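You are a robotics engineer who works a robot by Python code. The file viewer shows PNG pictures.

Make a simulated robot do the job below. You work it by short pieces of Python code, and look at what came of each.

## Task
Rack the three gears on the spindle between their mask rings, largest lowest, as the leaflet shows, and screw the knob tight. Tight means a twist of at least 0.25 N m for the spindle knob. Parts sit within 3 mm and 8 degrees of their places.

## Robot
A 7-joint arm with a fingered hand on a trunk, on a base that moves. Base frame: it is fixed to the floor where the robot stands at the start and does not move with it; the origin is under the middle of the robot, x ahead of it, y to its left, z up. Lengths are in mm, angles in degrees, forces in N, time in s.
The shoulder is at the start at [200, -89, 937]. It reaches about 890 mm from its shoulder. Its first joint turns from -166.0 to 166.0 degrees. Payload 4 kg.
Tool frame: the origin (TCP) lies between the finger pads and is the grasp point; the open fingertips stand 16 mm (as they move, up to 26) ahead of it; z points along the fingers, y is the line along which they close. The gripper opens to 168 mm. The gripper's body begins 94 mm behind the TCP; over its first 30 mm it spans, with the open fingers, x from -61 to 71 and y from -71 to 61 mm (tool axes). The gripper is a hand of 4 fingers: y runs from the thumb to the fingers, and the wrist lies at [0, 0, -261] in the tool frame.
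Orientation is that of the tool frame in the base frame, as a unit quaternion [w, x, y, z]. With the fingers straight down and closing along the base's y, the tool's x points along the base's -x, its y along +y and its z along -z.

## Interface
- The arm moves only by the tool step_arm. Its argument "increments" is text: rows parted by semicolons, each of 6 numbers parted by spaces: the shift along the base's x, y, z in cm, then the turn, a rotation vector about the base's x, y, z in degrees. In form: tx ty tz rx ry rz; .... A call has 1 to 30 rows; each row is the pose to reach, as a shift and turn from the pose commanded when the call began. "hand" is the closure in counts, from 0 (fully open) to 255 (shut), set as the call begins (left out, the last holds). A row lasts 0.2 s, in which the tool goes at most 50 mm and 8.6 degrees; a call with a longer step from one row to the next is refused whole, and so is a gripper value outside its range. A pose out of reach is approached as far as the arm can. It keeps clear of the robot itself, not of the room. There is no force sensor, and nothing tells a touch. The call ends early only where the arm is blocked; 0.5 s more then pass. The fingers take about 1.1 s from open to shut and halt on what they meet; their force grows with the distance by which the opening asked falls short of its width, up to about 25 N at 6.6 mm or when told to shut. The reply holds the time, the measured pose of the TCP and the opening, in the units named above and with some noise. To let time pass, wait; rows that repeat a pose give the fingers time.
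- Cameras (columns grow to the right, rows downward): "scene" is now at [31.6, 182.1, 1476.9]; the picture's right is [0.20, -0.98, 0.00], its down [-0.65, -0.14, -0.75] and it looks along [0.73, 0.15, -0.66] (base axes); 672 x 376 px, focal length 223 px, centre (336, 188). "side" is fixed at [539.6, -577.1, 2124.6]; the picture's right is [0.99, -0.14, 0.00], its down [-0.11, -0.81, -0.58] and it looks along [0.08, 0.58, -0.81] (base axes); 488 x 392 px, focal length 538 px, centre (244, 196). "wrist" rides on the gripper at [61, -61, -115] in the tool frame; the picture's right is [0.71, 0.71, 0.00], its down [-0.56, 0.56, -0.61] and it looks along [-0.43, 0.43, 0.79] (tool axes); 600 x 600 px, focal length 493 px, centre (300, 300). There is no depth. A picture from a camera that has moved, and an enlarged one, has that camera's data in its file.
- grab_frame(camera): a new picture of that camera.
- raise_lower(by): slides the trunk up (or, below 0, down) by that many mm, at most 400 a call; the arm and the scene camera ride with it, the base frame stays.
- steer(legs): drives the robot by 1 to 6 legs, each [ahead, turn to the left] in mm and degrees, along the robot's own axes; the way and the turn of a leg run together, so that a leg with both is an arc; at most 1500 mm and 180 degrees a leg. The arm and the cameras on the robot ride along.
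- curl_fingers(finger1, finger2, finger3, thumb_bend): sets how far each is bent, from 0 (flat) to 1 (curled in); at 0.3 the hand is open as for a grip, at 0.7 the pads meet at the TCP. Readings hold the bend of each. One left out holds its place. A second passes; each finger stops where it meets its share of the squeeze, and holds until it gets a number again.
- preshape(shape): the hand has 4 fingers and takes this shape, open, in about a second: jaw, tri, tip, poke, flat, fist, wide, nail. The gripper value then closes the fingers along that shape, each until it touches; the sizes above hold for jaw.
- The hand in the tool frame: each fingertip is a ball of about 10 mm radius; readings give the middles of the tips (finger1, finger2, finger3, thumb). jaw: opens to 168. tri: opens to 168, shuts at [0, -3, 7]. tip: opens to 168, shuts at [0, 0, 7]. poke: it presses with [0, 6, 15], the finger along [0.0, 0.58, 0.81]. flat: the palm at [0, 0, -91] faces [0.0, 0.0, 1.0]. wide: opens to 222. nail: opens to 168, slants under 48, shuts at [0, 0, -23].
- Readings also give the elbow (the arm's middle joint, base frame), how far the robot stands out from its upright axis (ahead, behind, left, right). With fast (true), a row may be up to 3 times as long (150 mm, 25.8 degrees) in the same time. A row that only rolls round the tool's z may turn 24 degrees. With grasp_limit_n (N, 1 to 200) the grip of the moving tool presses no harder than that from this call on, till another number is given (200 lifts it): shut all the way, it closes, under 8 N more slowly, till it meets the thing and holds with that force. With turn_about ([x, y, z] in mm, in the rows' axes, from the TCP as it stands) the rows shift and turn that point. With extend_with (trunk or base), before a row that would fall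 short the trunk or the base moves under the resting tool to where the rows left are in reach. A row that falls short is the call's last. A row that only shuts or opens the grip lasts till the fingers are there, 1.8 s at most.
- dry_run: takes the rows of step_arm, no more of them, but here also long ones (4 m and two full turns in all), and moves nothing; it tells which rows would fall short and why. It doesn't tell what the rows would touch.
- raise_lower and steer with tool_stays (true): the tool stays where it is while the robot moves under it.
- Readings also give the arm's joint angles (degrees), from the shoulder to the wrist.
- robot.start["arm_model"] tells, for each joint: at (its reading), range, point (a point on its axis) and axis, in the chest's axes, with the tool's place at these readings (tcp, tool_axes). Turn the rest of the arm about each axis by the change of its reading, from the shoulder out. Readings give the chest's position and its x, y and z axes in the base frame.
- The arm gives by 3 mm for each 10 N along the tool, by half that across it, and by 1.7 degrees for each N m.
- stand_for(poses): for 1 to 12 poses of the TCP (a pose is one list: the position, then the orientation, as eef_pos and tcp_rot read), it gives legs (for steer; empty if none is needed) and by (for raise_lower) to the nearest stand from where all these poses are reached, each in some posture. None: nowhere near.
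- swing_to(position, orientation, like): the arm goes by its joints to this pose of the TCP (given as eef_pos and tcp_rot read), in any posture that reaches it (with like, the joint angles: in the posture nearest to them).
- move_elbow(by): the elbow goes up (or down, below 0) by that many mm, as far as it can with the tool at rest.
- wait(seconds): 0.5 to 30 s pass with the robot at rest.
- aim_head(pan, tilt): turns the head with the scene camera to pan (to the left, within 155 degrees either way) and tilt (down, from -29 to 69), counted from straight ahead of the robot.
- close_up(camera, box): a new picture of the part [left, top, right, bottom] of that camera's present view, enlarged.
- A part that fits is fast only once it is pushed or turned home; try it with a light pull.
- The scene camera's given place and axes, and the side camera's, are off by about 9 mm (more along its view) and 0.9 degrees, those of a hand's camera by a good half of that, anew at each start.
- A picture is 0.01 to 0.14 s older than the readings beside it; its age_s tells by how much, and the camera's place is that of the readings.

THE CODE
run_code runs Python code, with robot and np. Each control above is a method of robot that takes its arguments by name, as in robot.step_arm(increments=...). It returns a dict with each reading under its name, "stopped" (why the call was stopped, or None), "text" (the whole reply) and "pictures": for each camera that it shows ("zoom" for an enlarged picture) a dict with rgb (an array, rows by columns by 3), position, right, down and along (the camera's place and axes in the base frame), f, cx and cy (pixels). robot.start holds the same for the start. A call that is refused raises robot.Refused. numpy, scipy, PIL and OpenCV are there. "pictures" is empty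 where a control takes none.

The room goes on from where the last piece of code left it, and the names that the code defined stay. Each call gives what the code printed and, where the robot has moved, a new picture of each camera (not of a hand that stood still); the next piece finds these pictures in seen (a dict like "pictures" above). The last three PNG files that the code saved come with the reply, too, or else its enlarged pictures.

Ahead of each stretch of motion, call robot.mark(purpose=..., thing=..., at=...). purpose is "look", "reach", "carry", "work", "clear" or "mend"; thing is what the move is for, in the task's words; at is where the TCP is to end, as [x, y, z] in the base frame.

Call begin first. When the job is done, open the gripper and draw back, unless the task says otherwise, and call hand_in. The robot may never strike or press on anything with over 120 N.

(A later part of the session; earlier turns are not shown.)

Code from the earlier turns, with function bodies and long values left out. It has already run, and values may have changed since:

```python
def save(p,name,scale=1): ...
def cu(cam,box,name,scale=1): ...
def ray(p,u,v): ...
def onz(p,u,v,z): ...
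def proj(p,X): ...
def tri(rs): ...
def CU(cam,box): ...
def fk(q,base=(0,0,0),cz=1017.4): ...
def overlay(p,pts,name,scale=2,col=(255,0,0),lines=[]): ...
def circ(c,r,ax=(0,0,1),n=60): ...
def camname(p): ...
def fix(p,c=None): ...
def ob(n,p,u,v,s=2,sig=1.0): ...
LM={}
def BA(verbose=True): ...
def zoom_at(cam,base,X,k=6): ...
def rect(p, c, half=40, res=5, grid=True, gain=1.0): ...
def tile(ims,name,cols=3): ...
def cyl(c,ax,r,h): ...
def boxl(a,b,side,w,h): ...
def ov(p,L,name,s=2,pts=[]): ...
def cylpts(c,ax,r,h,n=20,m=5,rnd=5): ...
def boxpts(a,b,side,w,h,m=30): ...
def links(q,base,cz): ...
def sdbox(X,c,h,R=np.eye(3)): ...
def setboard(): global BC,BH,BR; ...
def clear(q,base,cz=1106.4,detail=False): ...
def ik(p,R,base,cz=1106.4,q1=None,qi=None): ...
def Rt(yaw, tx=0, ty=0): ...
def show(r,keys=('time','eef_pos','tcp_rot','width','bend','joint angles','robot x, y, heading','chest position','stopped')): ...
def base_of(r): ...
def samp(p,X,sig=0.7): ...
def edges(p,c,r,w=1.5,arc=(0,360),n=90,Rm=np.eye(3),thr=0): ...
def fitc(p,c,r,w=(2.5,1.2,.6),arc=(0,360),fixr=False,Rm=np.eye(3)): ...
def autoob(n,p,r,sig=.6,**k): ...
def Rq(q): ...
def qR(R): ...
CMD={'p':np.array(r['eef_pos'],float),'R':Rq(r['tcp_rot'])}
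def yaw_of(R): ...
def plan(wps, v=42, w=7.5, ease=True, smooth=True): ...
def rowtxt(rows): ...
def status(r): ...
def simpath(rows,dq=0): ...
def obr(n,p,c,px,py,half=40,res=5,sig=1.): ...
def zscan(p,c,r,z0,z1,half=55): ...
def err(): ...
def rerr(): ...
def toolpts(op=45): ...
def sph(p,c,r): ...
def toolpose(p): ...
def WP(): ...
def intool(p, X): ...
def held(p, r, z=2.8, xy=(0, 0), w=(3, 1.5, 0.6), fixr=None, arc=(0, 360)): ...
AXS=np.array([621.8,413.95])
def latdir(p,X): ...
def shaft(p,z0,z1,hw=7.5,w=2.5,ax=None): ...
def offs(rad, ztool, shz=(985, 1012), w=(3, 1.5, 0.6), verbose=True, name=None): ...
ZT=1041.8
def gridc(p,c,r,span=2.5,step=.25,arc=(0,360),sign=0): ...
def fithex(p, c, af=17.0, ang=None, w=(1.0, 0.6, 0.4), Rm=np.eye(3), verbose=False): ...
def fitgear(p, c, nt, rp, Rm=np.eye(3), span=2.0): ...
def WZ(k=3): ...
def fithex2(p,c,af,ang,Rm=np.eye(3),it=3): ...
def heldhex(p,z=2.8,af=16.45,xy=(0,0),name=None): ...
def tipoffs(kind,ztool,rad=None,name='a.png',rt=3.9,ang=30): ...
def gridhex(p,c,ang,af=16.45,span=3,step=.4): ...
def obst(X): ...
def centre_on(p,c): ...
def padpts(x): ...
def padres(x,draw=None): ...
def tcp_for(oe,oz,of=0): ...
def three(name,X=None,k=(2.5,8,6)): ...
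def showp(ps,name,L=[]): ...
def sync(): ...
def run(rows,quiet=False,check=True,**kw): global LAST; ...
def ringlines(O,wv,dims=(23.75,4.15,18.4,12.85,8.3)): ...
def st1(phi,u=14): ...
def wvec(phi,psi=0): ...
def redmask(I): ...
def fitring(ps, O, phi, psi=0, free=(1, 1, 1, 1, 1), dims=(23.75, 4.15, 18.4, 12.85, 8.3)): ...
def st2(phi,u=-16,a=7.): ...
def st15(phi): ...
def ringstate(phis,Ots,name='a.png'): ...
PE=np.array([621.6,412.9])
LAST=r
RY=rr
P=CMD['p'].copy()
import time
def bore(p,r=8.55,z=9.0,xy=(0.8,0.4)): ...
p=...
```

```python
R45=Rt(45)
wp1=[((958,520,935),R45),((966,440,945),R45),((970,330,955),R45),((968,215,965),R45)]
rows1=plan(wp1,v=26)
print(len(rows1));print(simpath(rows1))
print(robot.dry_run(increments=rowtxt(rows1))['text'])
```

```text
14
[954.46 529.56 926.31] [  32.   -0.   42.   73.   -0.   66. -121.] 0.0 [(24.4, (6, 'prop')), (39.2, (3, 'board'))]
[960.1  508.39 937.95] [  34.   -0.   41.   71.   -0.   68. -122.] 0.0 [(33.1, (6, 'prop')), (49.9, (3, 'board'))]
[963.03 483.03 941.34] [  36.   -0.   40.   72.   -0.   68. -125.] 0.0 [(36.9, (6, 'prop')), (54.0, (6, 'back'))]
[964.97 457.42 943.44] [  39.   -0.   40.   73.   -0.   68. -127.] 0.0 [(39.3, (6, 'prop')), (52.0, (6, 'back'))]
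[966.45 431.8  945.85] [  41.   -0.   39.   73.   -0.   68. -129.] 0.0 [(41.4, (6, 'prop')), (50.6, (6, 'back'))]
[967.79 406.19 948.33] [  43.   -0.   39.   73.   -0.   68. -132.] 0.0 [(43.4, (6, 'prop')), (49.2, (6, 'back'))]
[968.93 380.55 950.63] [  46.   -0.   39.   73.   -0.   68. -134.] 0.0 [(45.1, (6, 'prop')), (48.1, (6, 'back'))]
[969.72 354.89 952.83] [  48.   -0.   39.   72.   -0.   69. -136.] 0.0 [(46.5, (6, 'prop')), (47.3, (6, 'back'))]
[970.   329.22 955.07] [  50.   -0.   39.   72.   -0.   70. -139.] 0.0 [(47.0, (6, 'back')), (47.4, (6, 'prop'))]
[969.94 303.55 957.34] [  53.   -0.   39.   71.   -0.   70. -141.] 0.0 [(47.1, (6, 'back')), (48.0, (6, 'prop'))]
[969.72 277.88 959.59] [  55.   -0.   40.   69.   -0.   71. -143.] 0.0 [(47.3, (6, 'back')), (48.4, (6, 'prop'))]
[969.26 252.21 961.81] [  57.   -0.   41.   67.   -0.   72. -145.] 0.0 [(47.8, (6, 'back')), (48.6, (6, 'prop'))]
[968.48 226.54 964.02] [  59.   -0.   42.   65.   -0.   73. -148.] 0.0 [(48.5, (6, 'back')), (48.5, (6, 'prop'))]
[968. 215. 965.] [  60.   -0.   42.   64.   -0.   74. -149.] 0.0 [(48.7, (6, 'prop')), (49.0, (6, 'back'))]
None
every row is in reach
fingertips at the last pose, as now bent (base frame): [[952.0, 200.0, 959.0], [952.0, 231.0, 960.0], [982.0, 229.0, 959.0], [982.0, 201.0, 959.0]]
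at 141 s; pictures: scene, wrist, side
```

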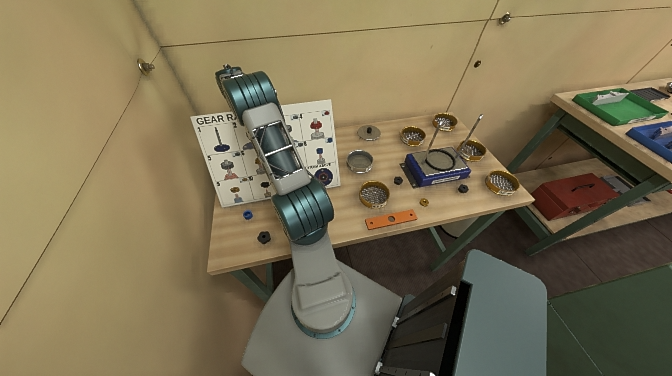

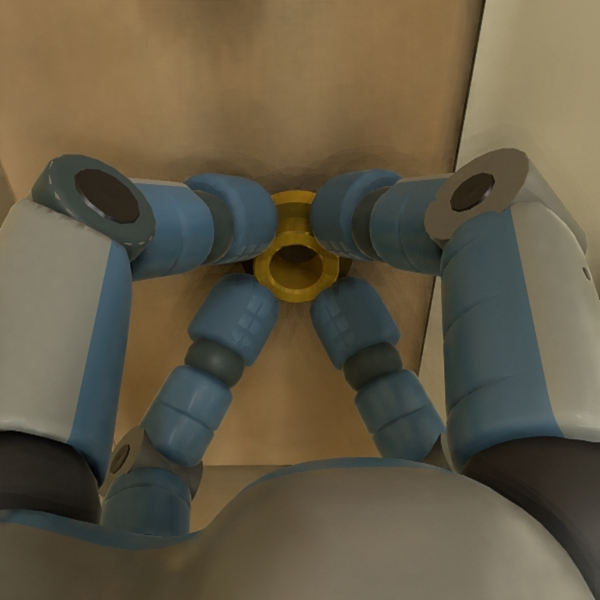

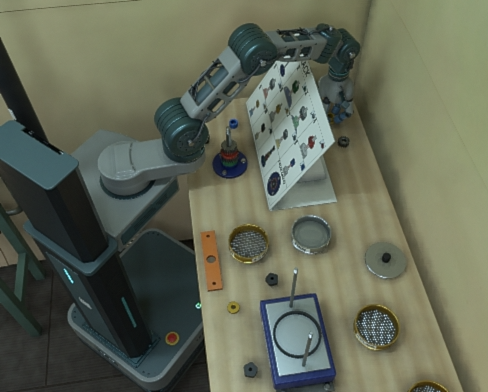

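```python
wp1=[((958,520,936),R45),((967,440,948),R45),((971,330,956),R45),((970,240,962),R45)]
rows1=plan(wp1,v=26)
simpath(rows1[::3],11)
r=run(rows1)
p=WZ(4);print(held(p,RY,z=8,fixr=RY),bore(p))
```

```text
[954.33 529.75 926.55] [  43.  -15.   43.   71.   -0.   66. -117.] 0.0 [(24.4, (6, 'prop')), (38.3, (3, 'board'))]
[965.82 458.13 946.32] [  50.  -15.   41.   70.   -0.   69. -123.] 0.0 [(41.0, (6, 'prop')), (51.2, (6, 'back'))]
[969.94 380.81 952.69] [  57.  -15.   40.   71.   -0.   70. -130.] 0.0 [(46.7, (6, 'prop')), (47.1, (6, 'back'))]
[970.97 303.3  957.83] [  64.  -15.   41.   68.   -0.   71. -137.] 0.0 [(46.0, (6, 'back')), (49.1, (6, 'prop'))]
[970. 240. 962.] [  69.  -15.   43.   64.   -0.   74. -143.] 0.0 [(47.0, (6, 'back')), (49.4, (6, 'prop'))]
t 143.9 pos [969.5, 239.8, 960.6] err [-0.5 -0.2 -1.4] roterr [-0.04  0.11 -0.44] w 26.3 bend [0.64, 0.64, 0.65, 0.64] q [62.2, -5.5, 41.4, 66.1, 0.2, 72.6, -144.7] cz 1100.2 
 tips [[22.2, 0.6, 5.9], [-0.2, 21.7, 5.0], [-19.9, 0.0, 5.8], [-0.2, -19.3, 5.8]] [(47.9, (6, 'prop')), (48.4, (6, 'back')), (61.3, (6, 'board'))]
(array([0.62, 0.69, 8.69]), 13.44, 0.06) (array([0.89, 0.71, 9.  ]), 8.71, 0.08)
at 144 s; pictures: scene, wrist, side, 416_zoom.png
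```

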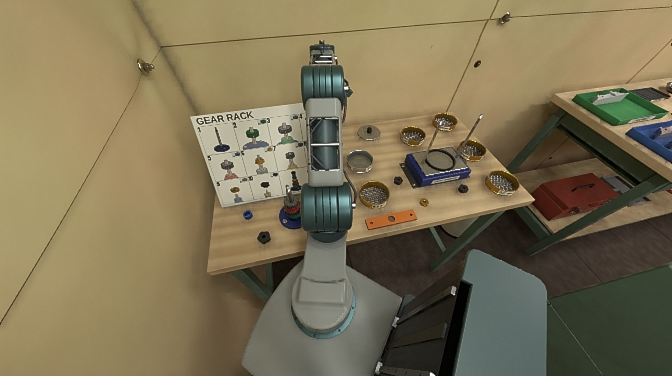

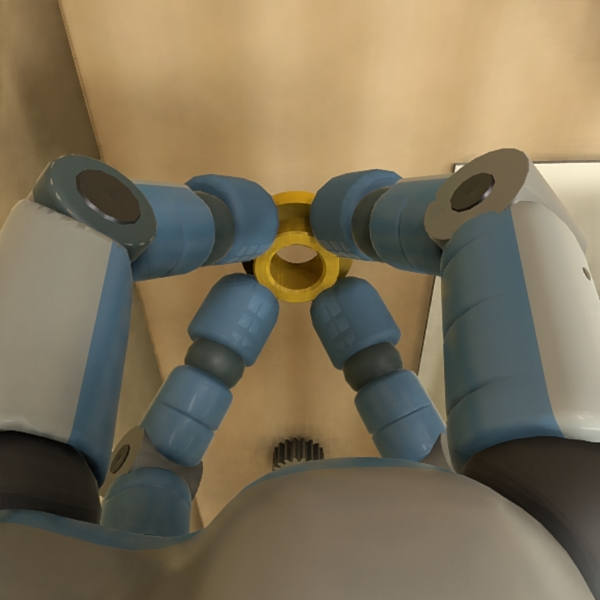

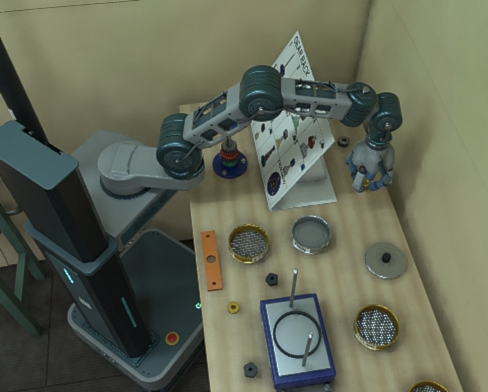

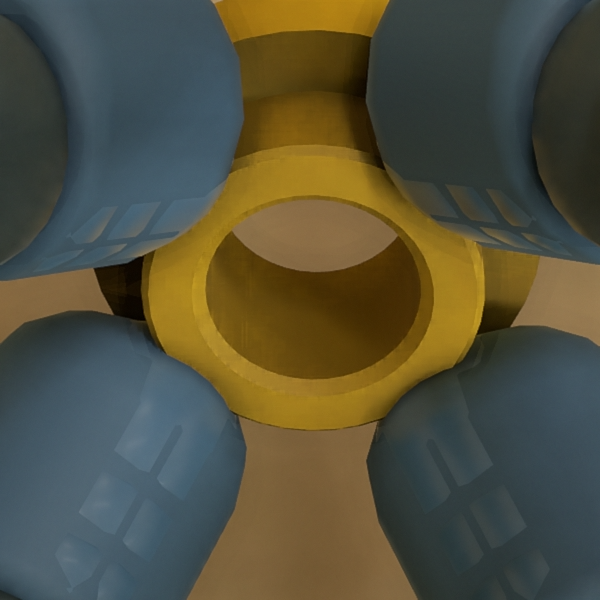

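```python
xy=np.array(PE)[:2]-(R45@np.array([0.65,0.65,0]))[:2];print(xy)
wp=[((960,180,980),R45),((895,122,1020),R45),((775,128,1058),R45),((670,250,1082),R45),((627,396,1087),R45),((xy[0],xy[1],1082),R45)]
rows=plan(wp,v=28)
print(len(rows));simpath(rows[::2],5)
```

```text
[622.52 412.9 ]
24
[969.36 225.37 965.34] [  64.   -7.   42.   64.   -0.   74. -146.] 0.0 [(47.6, (6, 'back')), (49.7, (6, 'prop'))]
[958.04 174.91 982.31] [  69.   -7.   42.   60.   -0.   77. -151.] 0.0 [(58.2, (6, 'board')), (59.0, (6, 'back'))]
[ 927.01  135.95 1003.82] [  73.   -7.   37.   65.   -0.   78. -155.] 0.0 [(58.7, (6, 'board')), (90.0, (6, 'back'))]
[ 880.59  122.13 1025.97] [  76.   -7.   27.   77.   -0.   76. -157.] 0.0 [(52.9, (6, 'board')), (116.3, (1, 'spindle'))]
[ 828.78  123.94 1043.2 ] [  79.   -9.   15.   90.   -0.   75. -159.] 0.0 [(54.2, (6, 'board')), (125.6, (1, 'spindle'))]
[ 776.23  127.86 1057.68] [  91.  -23.    6.   99.   -0.   75. -156.] 0.0 [(46.8, (6, 'board')), (114.1, (6, 'rod'))]
[ 731.07  154.3  1069.09] [ 101.  -40.   -2.  106.   -0.   76. -150.] 0.0 [(51.3, (6, 'board')), (99.2, (6, 'prop'))]
[ 698.4   197.33 1076.68] [ 108.  -56.   -8.  110.   -0.   77. -140.] 0.0 [(70.9, (6, 'board')), (77.2, (6, 'prop'))]
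[ 672.32  245.06 1081.67] [ 111.  -70.  -12.  113.   -0.   78. -129.] 0.0 [(94.2, (6, 'board')), (96.7, (6, 'prop'))]
[ 653.01  296.05 1084.49] [ 111.  -81.  -14.  115.   -0.   79. -118.] 0.0 [(78.1, (6, 'spindle')), (111.9, (6, 'board'))]
[ 638.98  348.83 1086.37] [ 106.  -88.  -15.  116.   -0.   80. -106.] 0.0 [(36.7, (6, 'spindle')), (124.5, (6, 'board'))]
[ 625.46  401.69 1086.11] [ 98. -92. -16. 116.  -0.  80. -94.] 0.0 [(31.6, (6, 'spindle')), (135.7, (6, 'board'))]
at 144 s; pictures: none, as the robot has not moved
```

```python
print(PE)
r=run(rows)
p=WZ(4);print(held(p,RY,z=8,fixr=RY),bore(p))
```

```text
[621.6 412.9]
t 149.2 pos [622.4, 414.4, 1081.2] err [-0.12  1.5  -0.8 ] roterr [-0.15  0.06 -0.44] w 25.6 bend [0.65, 0.64, 0.65, 0.64] q [39.3, -6.9, -44.6, 135.8, 6.8, 88.9, -126.9] cz 1100.5 
 tips [[22.2, 0.6, 5.9], [-0.2, 21.9, 6.4], [-19.9, 0.0, 5.8], [-0.2, -19.3, 5.8]] [(30.5, (6, 'spindle')), (57.1, (0, 'spindle')), (79.1, (1, 'spindle'))]
(array([0.31, 0.8 , 9.01]), 13.41, 0.05) (array([0.49, 0.59, 9.  ]), 8.48, 0.02)
at 149 s; pictures: scene, wrist, side, 420_zoom.png
```

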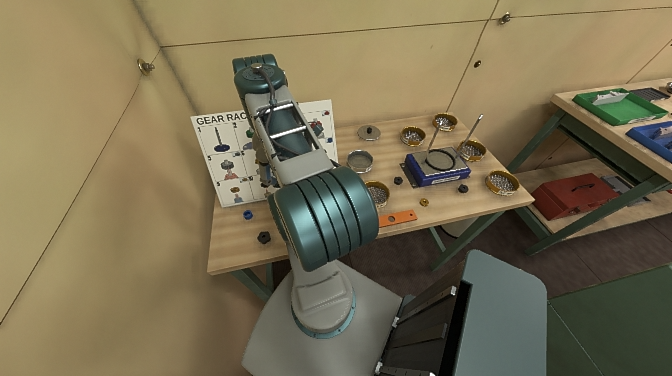

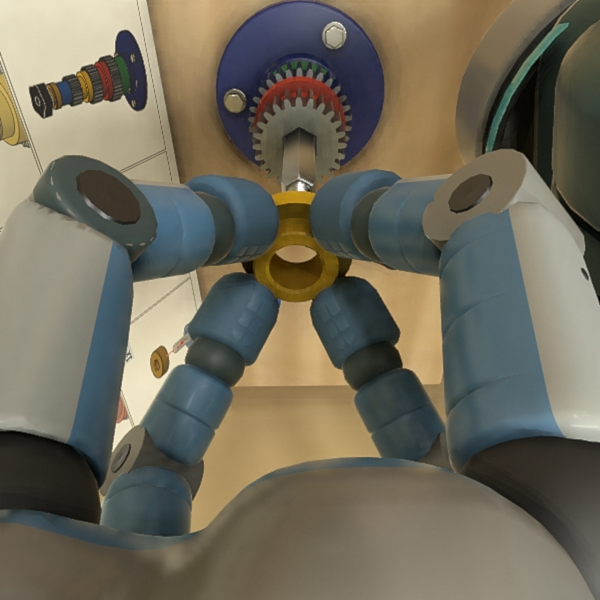

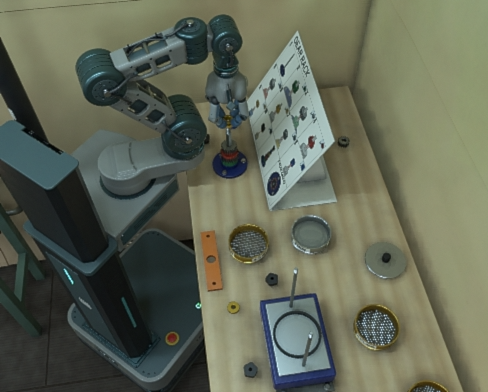

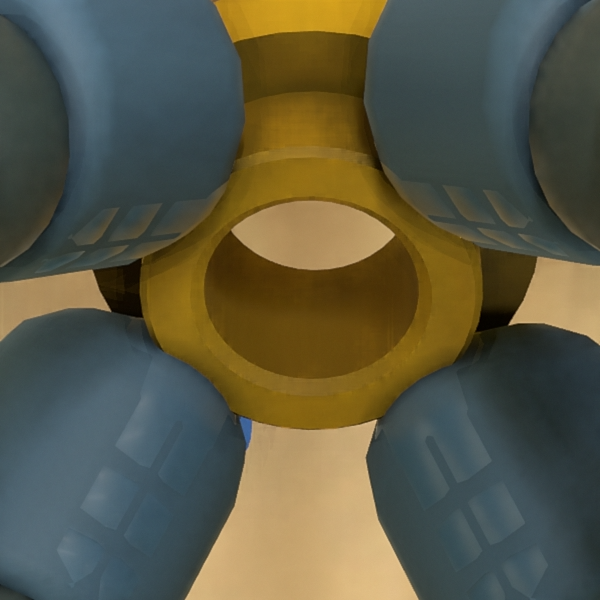

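```python
W=WP();T,R=toolpose(W);print(T,R@np.array([0.4,0.7,9]))
pz=zoom_at('wrist',W,np.array([*AXS,975]),2.6)
for n in ('boltB','boltF'):
    c=gridc(pz,LM[n],5.5,3,.3);print(n,c-LM[n])
ang=np.radians(30.2+60*np.arange(7))
hexl=lambda z,af=14:np.array([*AXS,z])+np.stack([np.cos(ang),np.sin(ang),0*ang],-1)*af/np.sqrt(3)
ov(pz,[circ([*AXS,969],22),hexl(969),hexl(969,16.45),hexl(1020),circ(LM['boltB'],6),circ(LM['boltF'],6)],'a.png',1.5)
```

```text
[ 625.    413.87 1082.05] [-0.78  0.19 -9.  ]
boltB [1.2 1.2 0. ]
boltF [-0.3  1.5  0. ]
at 149 s; pictures: a.png
```

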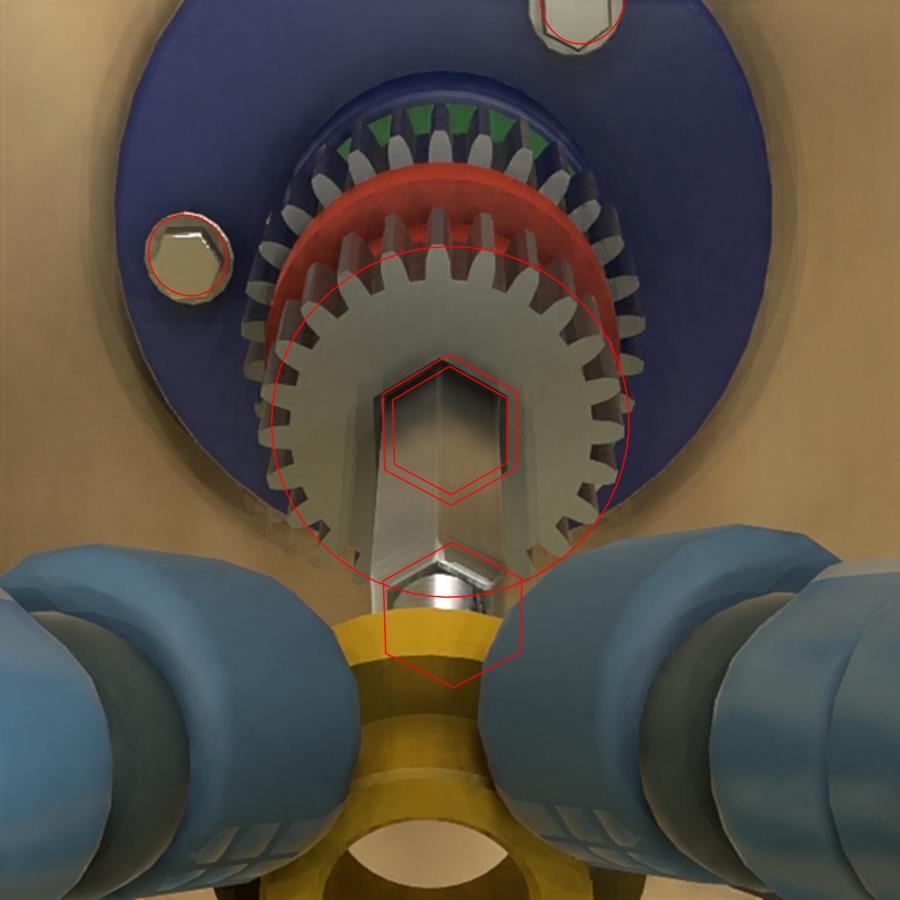

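```python
xy=CMD['p'][:2]+np.array([-1.0,0.2])
rows=[(np.array([*xy,z]),R45) for z in (1075,1067,1058,1051)]
r=run(rows)
def tipw(ztool,rad,name='a.png',rt=3.9,side=True):
    W=WP();X=np.array([*AXS,ZT]);p=zoom_at('wrist',W,X,4)
    T,R=toolpose(p);c,rr,e=held(p,rad,z=ztool,fixr=rad);C=T+R@c
    zt=ZT+(T[2]-CMD['p'][2])
    t=gridc(p,[C[0],C[1],zt],rt,3,.25);t,r2,e2,_=fitc(p,t,rt,w=(.45,.35))
    print('part in tool',c,rr,e,'tip in tool',intool(p,t),round(r2,2),round(e2,2),'offset',C-t)
    ov(p,[circ(C,rad),circ(t,r2)],name,1.5);return C-t,p
o,p=tipw(8.8,RY)
```

```text
t 150.5 pos [621.3, 412.7, 1051.0] err [-0.22 -0.4   0.  ] roterr [-0.04  0.11 -0.59] w 25.6 bend [0.65, 0.64, 0.65, 0.64] q [39.7, -4.0, -45.4, 142.3, 0.8, 83.2, -124.2] cz 1100.0 
 tips [[22.2, 0.6, 5.9], [-0.2, 21.9, 6.4], [-19.9, 0.0, 5.8], [-0.2, -19.3, 5.8]] [(15.2, (6, 'spindle')), (57.3, (0, 'spindle')), (78.8, (1, 'spindle'))]
part in tool [0.28 0.8  9.05] 13.49 0.04 tip in tool [-0.08  0.48  9.2 ] 3.92 0.02 offset [-0.48 -0.02  0.15]
at 150 s; pictures: scene, wrist, side, a.png
```

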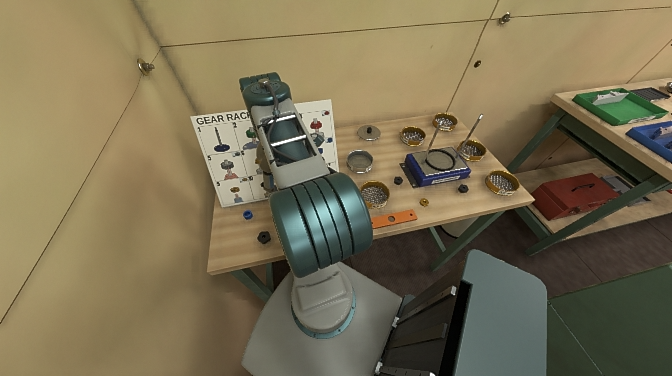

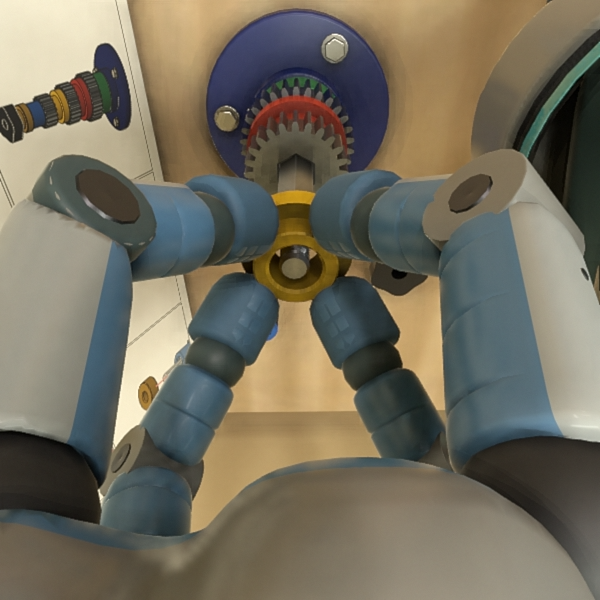

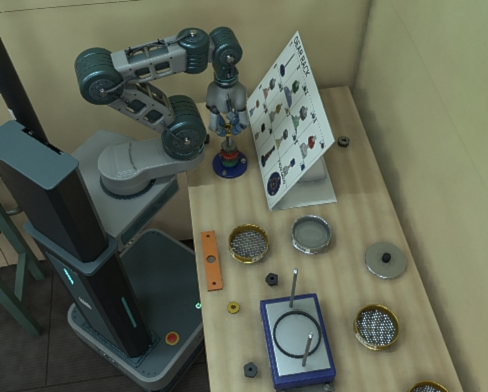

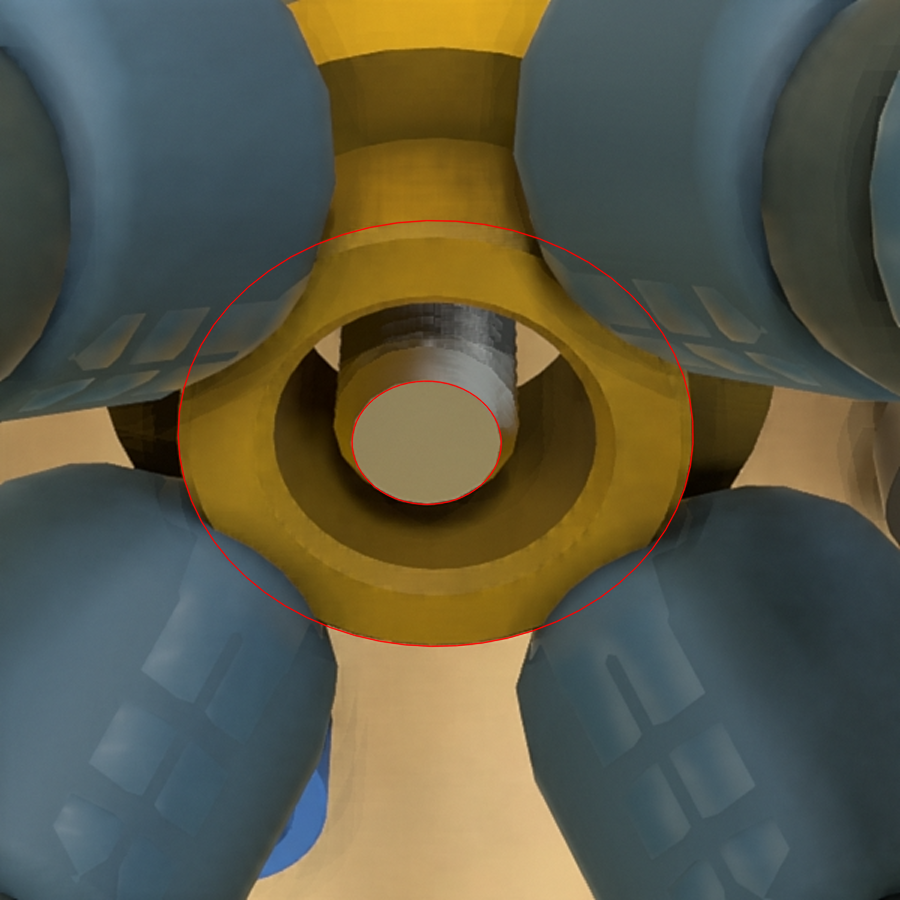

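```python
xy=CMD['p'][:2]+np.array([0.45,0.0])
rows=[(np.array([*xy,z]),R45) for z in (1048.5,1046,1043,1040,1035,1027,1017,1007,1000,996.5,995.2)]
print(robot.dry_run(increments=rowtxt(rows))['text'])
r=run(rows)
p=WZ(3);print(held(p,RY,z=8.8,fixr=RY))
ps=three('b.png')
```

```text
every row is in reach
fingertips at the last pose, as now bent (base frame): [[606.0, 398.0, 989.0], [606.0, 429.0, 989.0], [636.0, 427.0, 989.0], [635.0, 400.0, 989.0]]
t 153.2 pos [621.4, 414.2, 994.2] err [-0.57  1.1  -1.  ] roterr [-0.04  0.11 -0.59] w 26.0 bend [0.65, 0.64, 0.65, 0.64] q [67.0, -57.6, -31.4, 146.5, 0.1, 65.0, -97.3] cz 1100.8 
 tips [[20.6, 0.8, 5.3], [-0.2, 21.9, 6.4], [-19.9, 0.0, 5.8], [-0.2, -19.3, 5.8]] [(16.0, (6, 'spindle')), (92.9, (6, 'board')), (95.4, (6, 'prop'))]
(array([0.19, 0.93, 9.14]), 13.48, 0.09)
at 153 s; pictures: scene, wrist, side, b.png
```

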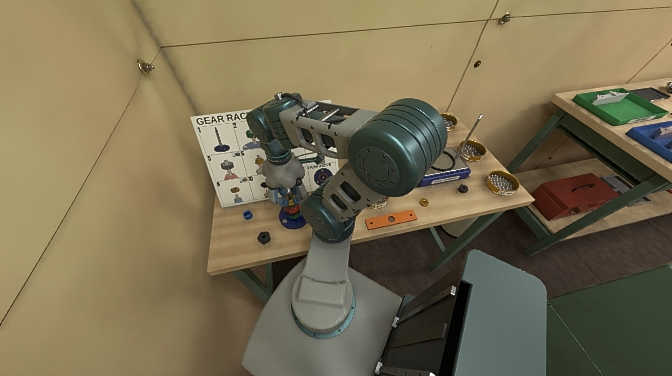

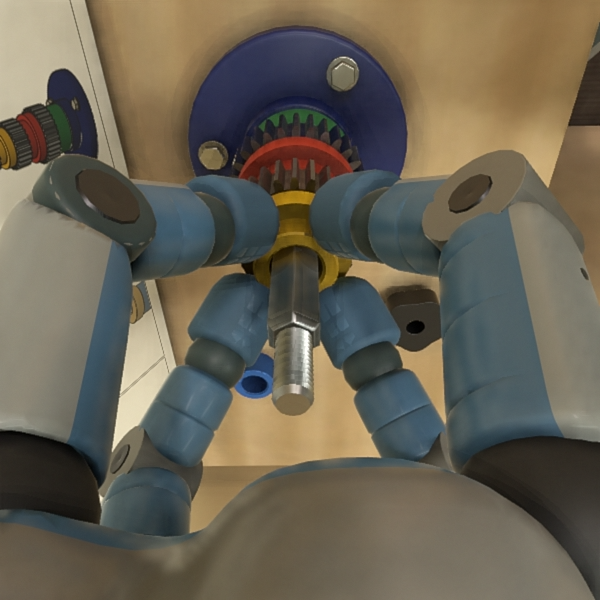

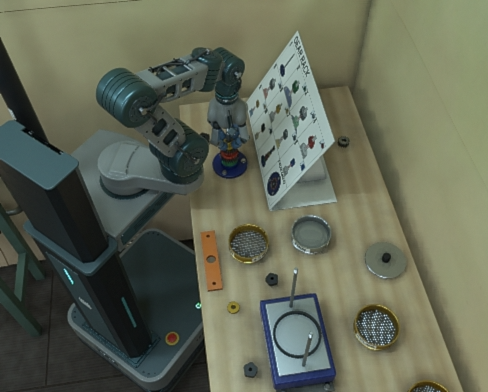

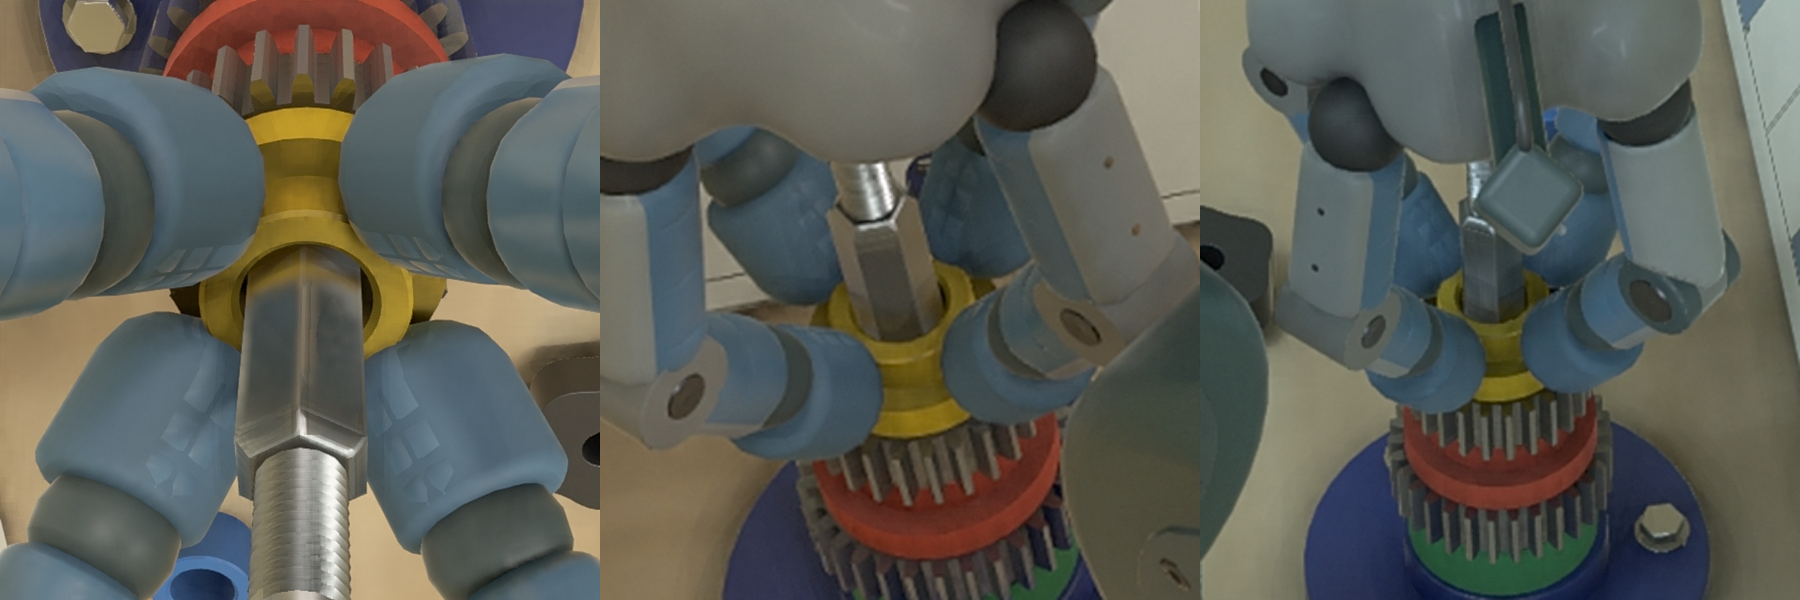

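```python
B_,cz=base_of(LAST)
for yw in (10,15,20,30,45,60,70,75,80):
    q,e=ik(np.array([970.3,443.5,899]),Rt(yw),B_,cz,q1=45,qi=np.array([45,-10,44,73,0,63,-120.]))
    print(yw,np.round(q),round(e,1),clear(q,B_,cz,True))
```

```text
10 [ 45.  -7.  44.  74.  -0.  62. -92.] 0.0 [(13.2, (6, 'prop')), (27.7, (3, 'board')), (27.7, (6, 'back')), (44.0, (4, 'board'))]
15 [ 45.  -7.  44.  74.  -0.  62. -97.] 0.0 [(14.4, (6, 'prop')), (27.7, (3, 'board')), (28.9, (6, 'back')), (44.0, (4, 'board'))]
20 [  45.   -7.   44.   74.   -0.   62. -102.] 0.0 [(16.2, (6, 'prop')), (27.7, (3, 'board')), (30.8, (6, 'back')), (44.0, (4, 'board'))]
30 [  45.   -7.   44.   74.   -0.   62. -112.] 0.0 [(21.6, (6, 'prop')), (27.7, (3, 'board')), (36.4, (6, 'back')), (44.0, (4, 'board'))]
45 [  45.   -7.   44.   74.   -0.   62. -127.] 0.0 [(27.7, (3, 'board')), (32.0, (6, 'prop')), (44.0, (4, 'board')), (46.7, (6, 'back'))]
60 [  45.   -7.   44.   74.   -0.   62. -142.] 0.0 [(21.1, (6, 'prop')), (27.7, (3, 'board')), (35.8, (6, 'back')), (44.0, (4, 'board'))]
70 [  45.   -7.   44.   74.   -0.   62. -152.] 0.0 [(16.4, (6, 'prop')), (27.7, (3, 'board')), (31.0, (6, 'back')), (44.0, (4, 'board'))]
75 [  45.   -7.   44.   74.   -0.   62. -157.] 0.0 [(15.0, (6, 'prop')), (27.7, (3, 'board')), (29.5, (6, 'back')), (44.0, (4, 'board'))]
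80 [  45.   -7.   44.   74.   -0.   62. -162.] 0.0 [(14.1, (6, 'prop')), (27.7, (3, 'board')), (28.6, (6, 'back')), (44.0, (4, 'board'))]
at 153 s; pictures: none, as the robot has not moved
```

```python
robot.mark(purpose='clear',thing='yellow mask ring',at=[626,398,1078])
r=run([(CMD['p'],CMD['R'])],hand=165,quiet=True)
x,y=CMD['p'][:2]
wp=[((x,y,1035),R45),((626,398,1078),R45),((680,230,1075),R45),((780,122,1055),R45),((905,122,1020),R45),((972,210,990),Rt(42)),((969,390,975),Rt(33))]
rows=plan(wp,v=44);print(len(rows))
run(rows[:3],quiet=True)
robot.mark(purpose='reach',thing='small gear',at=[970.3,443.5,898.5])
r=run(rows[3:])
```

```text
21
t 159.6 pos [971.0, 390.3, 974.1] err [ 2.   0.3 -0.9] roterr [-0.25  0.04 -0.12] w 59.5 bend [0.56, 0.56, 0.56, 0.56] q [67.5, -30.4, 42.5, 62.0, 1.1, 75.6, -114.2] cz 1102.6 
 tips [[39.8, -0.2, 8.0], [-0.7, 39.1, 6.5], [-39.0, 0.6, 6.4], [-0.2, -38.8, 7.0]] [(37.9, (6, 'back')), (44.9, (6, 'prop')), (58.1, (6, 'board'))]
at 160 s; pictures: scene, wrist, side
```

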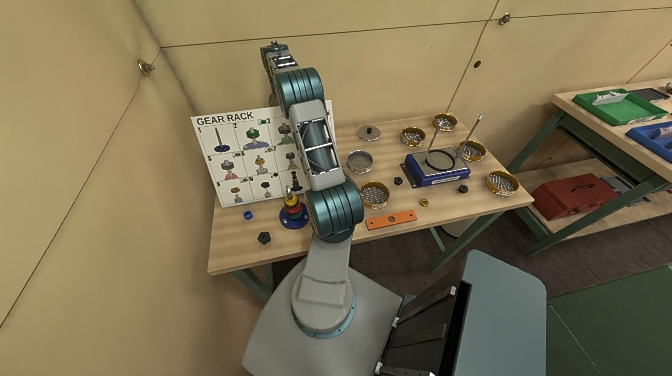

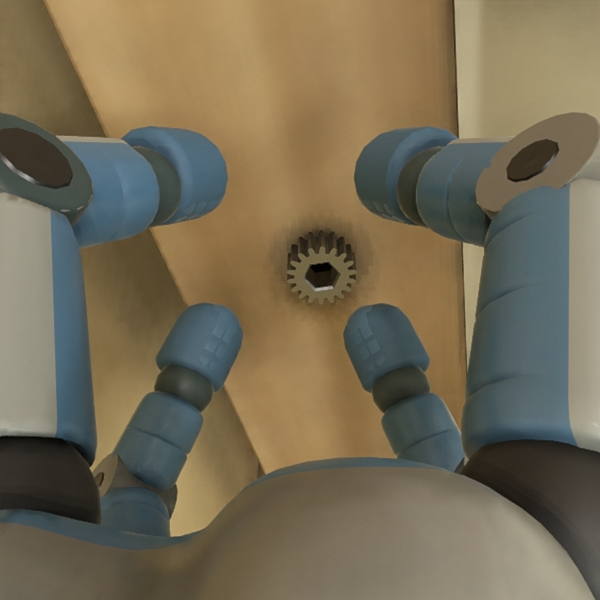

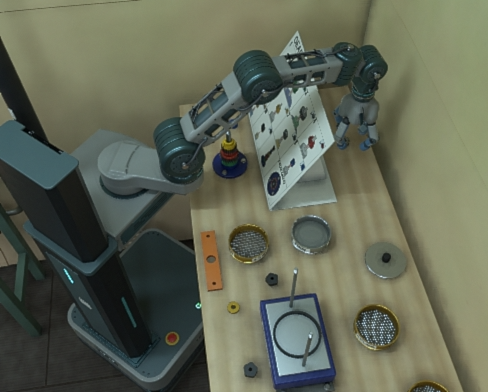

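```python
W=WP();X=np.array([970.3,443.5,895.3]);p=zoom_at('wrist',W,X,5)
c=gridhex(p,X,-1.9);c,af,an,e,n=fithex2(p,c,16.45,-1.9);print(c,af,an,e,n,toolpose(p)[0])
B_,cz=base_of(LAST)
for q1 in (67,62,56,50):
    q,e=ik(np.array([970.3,443.5,898]),Rt(30),B_,cz,q1=q1,qi=np.array(LAST['joint angles']))
    print(q1,np.round(q),round(e,1),clear(q,B_,cz,True))
print(LAST['elbow'])
```

```text
[970.7  442.75 895.3 ] 16.4 -1.85 0.025 66 [972.27 389.16 973.01]
67 [  67.  -36.   50.   64.   -0.   66. -105.] 0.0 [(20.4, (3, 'board')), (21.3, (6, 'prop')), (36.4, (6, 'back')), (38.0, (4, 'board'))]
62 [  62.  -29.   48.   68.   -0.   64. -106.] 0.0 [(21.3, (6, 'prop')), (22.9, (3, 'board')), (36.4, (6, 'back')), (39.9, (4, 'board'))]
56 [  56.  -21.   46.   71.   -0.   63. -108.] 0.0 [(21.3, (6, 'prop')), (25.1, (3, 'board')), (36.4, (6, 'back')), (41.7, (4, 'board'))]
50 [  50.  -13.   45.   74.   -0.   62. -110.] 0.0 [(21.3, (6, 'prop')), (26.7, (3, 'board')), (36.4, (6, 'back')), (43.1, (4, 'board'))]
[689.5, 345.8, 1272.8]
at 160 s; pictures: 447_zoom.png
```

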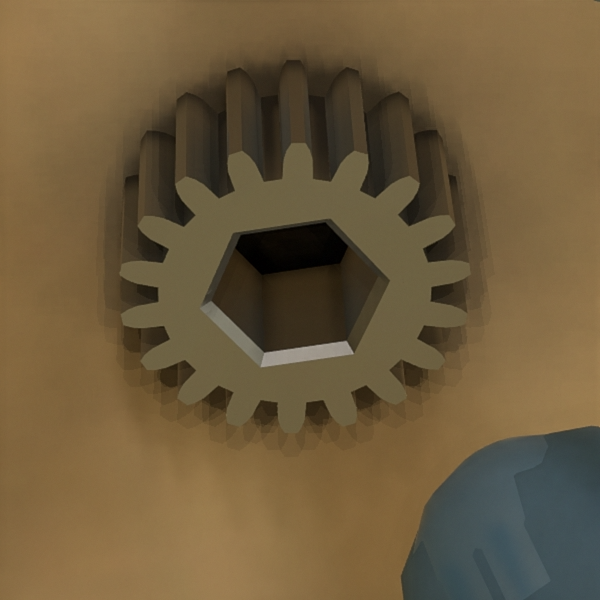

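```python
Rg=Rt(28.6)
rows=plan([((969,430,950),Rg),((969.2,443,918),Rg)],v=30)
r=run(rows)
W=WP();p=zoom_at('wrist',W,X,3)
c=gridhex(p,X,-1.9);c,af,an,e,n=fithex2(p,c,16.45,-1.9);print(c,af,an,e,n,intool(p,c),centre_on(p,c))
```

```text
t 160.8 pos [969.2, 442.9, 916.4] err [ 0.  -0.1 -1.6] roterr [-0.31  0.28 -0.47] w 59.5 bend [0.56, 0.56, 0.56, 0.56] q [63.8, -31.7, 47.2, 65.4, 0.6, 67.7, -104.3] cz 1102.7 
 tips [[39.8, -0.2, 8.0], [-0.7, 39.1, 6.5], [-39.0, 0.6, 6.4], [-0.2, -38.8, 7.0]] [(24.8, (6, 'prop')), (34.5, (3, 'board')), (36.2, (6, 'back'))]
[972.21 442.75 895.3 ] 16.48 -2.0 0.03 66 [-0.8   1.28 22.16] [969.53 445.54]
at 161 s; pictures: scene, wrist, side, 451_zoom.png
```

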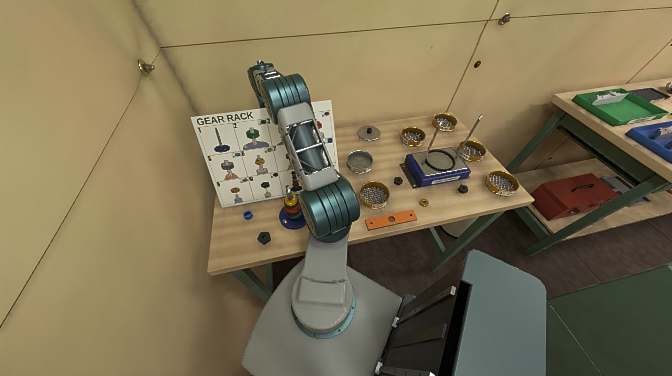

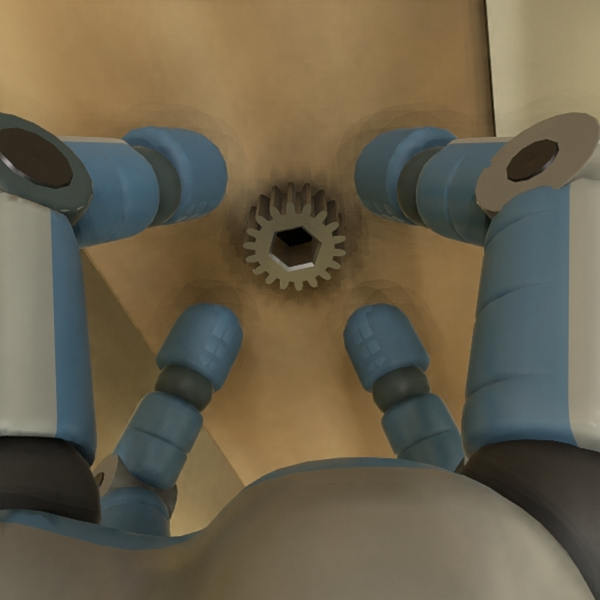

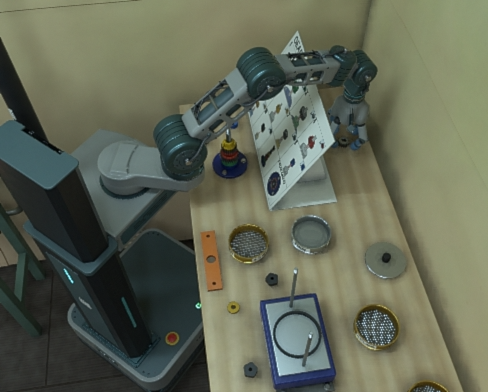

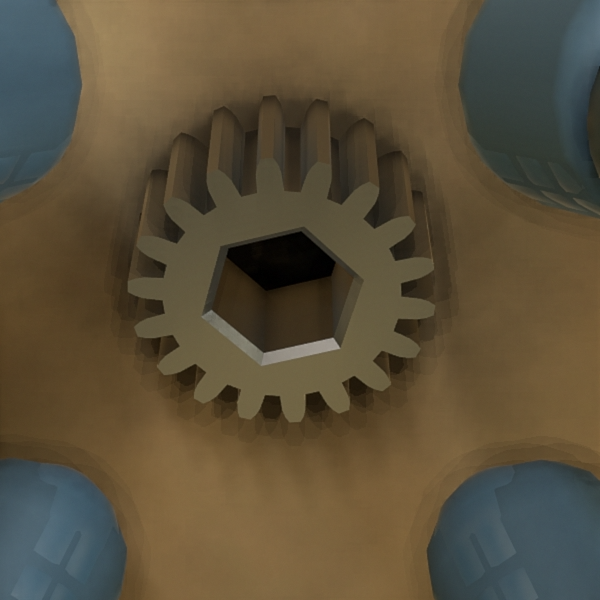

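```python
P=np.array([969.7,444.8,899.0])
r=run([(P+[0,0,9],Rg),(P+[0,0,2.5],Rg),(P,Rg)],quiet=True)
r=run([(P,Rg)],hand=255,grasp_limit_n=6)
robot.mark(purpose='carry',thing='small gear',at=[621.6,413,1006])
r=run([(P+[0,0,4],Rg),(P+[0,0,13],Rg)])
p=WZ(4);print(heldhex(p,3.0,name='a.png'))
```

```text
t 163.4 pos [969.4, 444.7, 897.3] err [-0.3 -0.1 -1.7] roterr [-0.28  0.17 -0.36] w 32.0 bend [0.63, 0.62, 0.62, 0.62] q [63.9, -31.9, 48.7, 66.5, 0.5, 65.1, -104.0] cz 1102.6 
 tips [[24.5, -0.3, 6.2], [0.6, 26.4, 5.7], [-24.5, -0.7, 6.9], [-0.6, -24.3, 6.2]] [(19.4, (6, 'prop')), (22.0, (3, 'board')), (36.4, (6, 'back'))]
t 164.2 pos [968.7, 444.7, 912.1] err [-1.  -0.1  0.1] roterr [-0.31  0.28 -0.47] w 31.6 bend [0.63, 0.62, 0.63, 0.63] q [63.6, -31.5, 47.4, 65.9, 0.5, 66.9, -104.1] cz 1102.6 
 tips [[24.5, -0.3, 6.2], [0.6, 26.4, 5.7], [-24.5, -0.7, 6.9], [-0.6, -24.3, 6.2]] [(23.4, (6, 'prop')), (31.5, (3, 'board')), (36.3, (6, 'back'))]
(array([ 0.56, -0.84,  3.  ]), 16.34, -30.31, 0.021, 66)
at 164 s; pictures: scene, wrist, side, a.png
```

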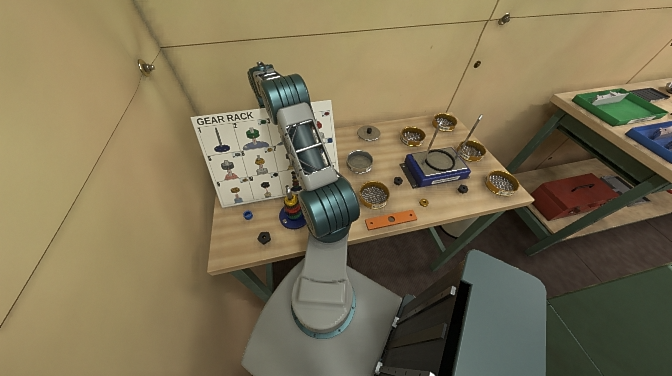

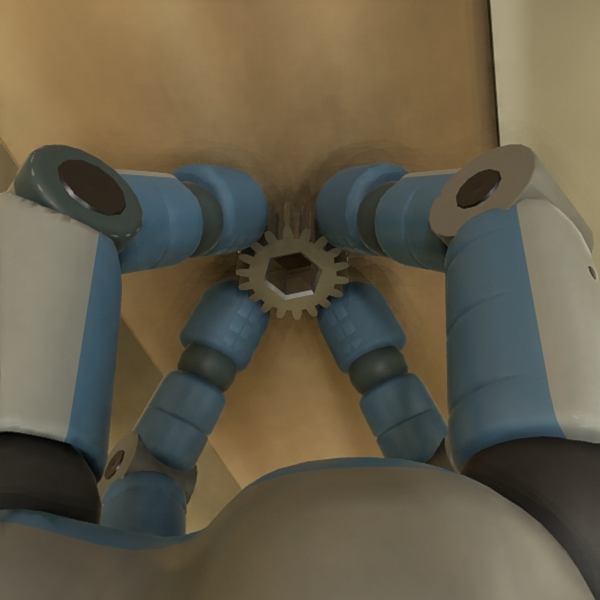

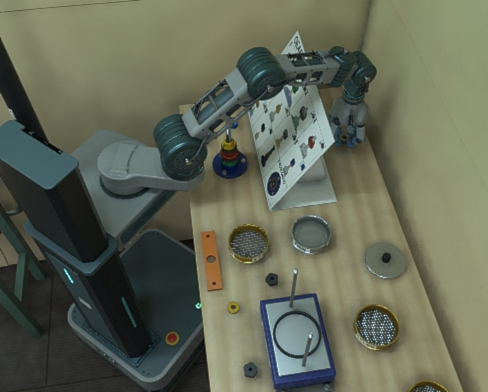

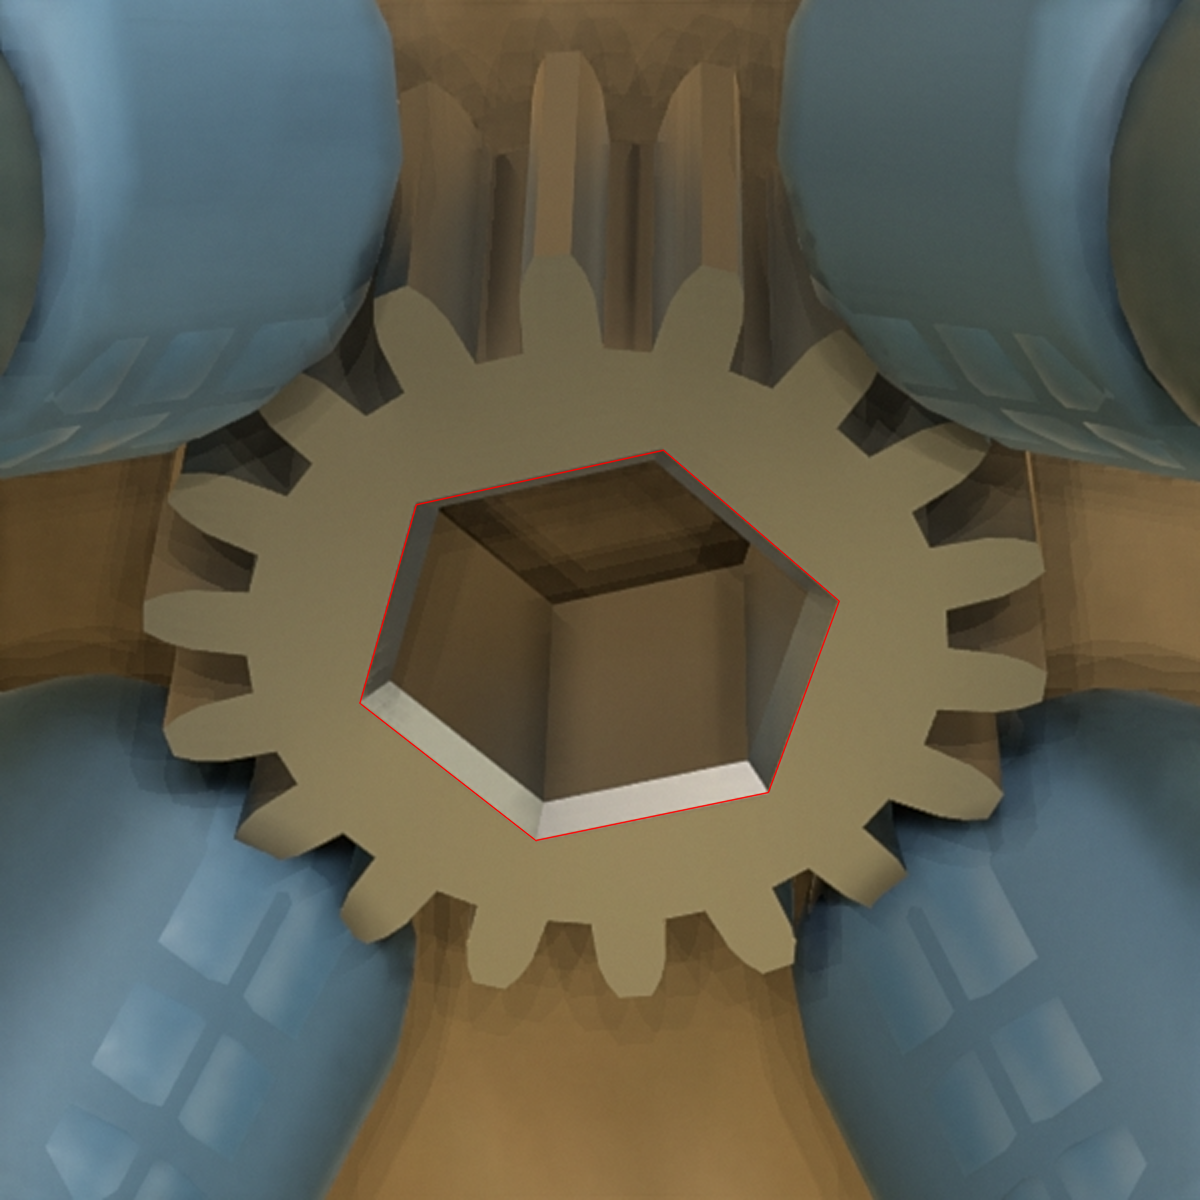

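```python
Rp=Rt(61.0);xy=np.array(PE)[:2]-(Rp@np.array([0.15,-0.43,0]))[:2];print(xy)
wp=[((969.5,425,945),Rt(31)),((971,330,962),Rt(38)),((962,185,985),Rt(42)),((895,122,1025),Rt(42)),((775,128,1060),Rt(45)),((670,250,1080),Rt(55)),((626,398,1082),Rp),((xy[0],xy[1],1076),Rp)]
rows=plan(wp,v=35);print(len(rows))
r=run(rows)
p=WZ(4);print(heldhex(p,3.8))
```

```text
[621.3  413.24]
26
t 169.8 pos [621.8, 413.8, 1076.0] err [0.5  0.56 0.  ] roterr [-0.16  0.04 -0.74] w 31.5 bend [0.63, 0.63, 0.63, 0.63] q [71.8, -65.2, -32.0, 130.3, 0.6, 81.8, -110.8] cz 1099.9 
 tips [[24.5, -0.3, 6.2], [0.2, 24.9, 5.6], [-24.5, -0.7, 6.9], [-0.6, -24.3, 6.2]] [(24.0, (6, 'spindle')), (109.9, (0, 'spindle')), (127.3, (1, 'spindle'))]
(array([-0.26, -0.58,  3.8 ]), 16.46, -30.39, 0.023, 66)
at 170 s; pictures: scene, wrist, side, 463_zoom.png
```

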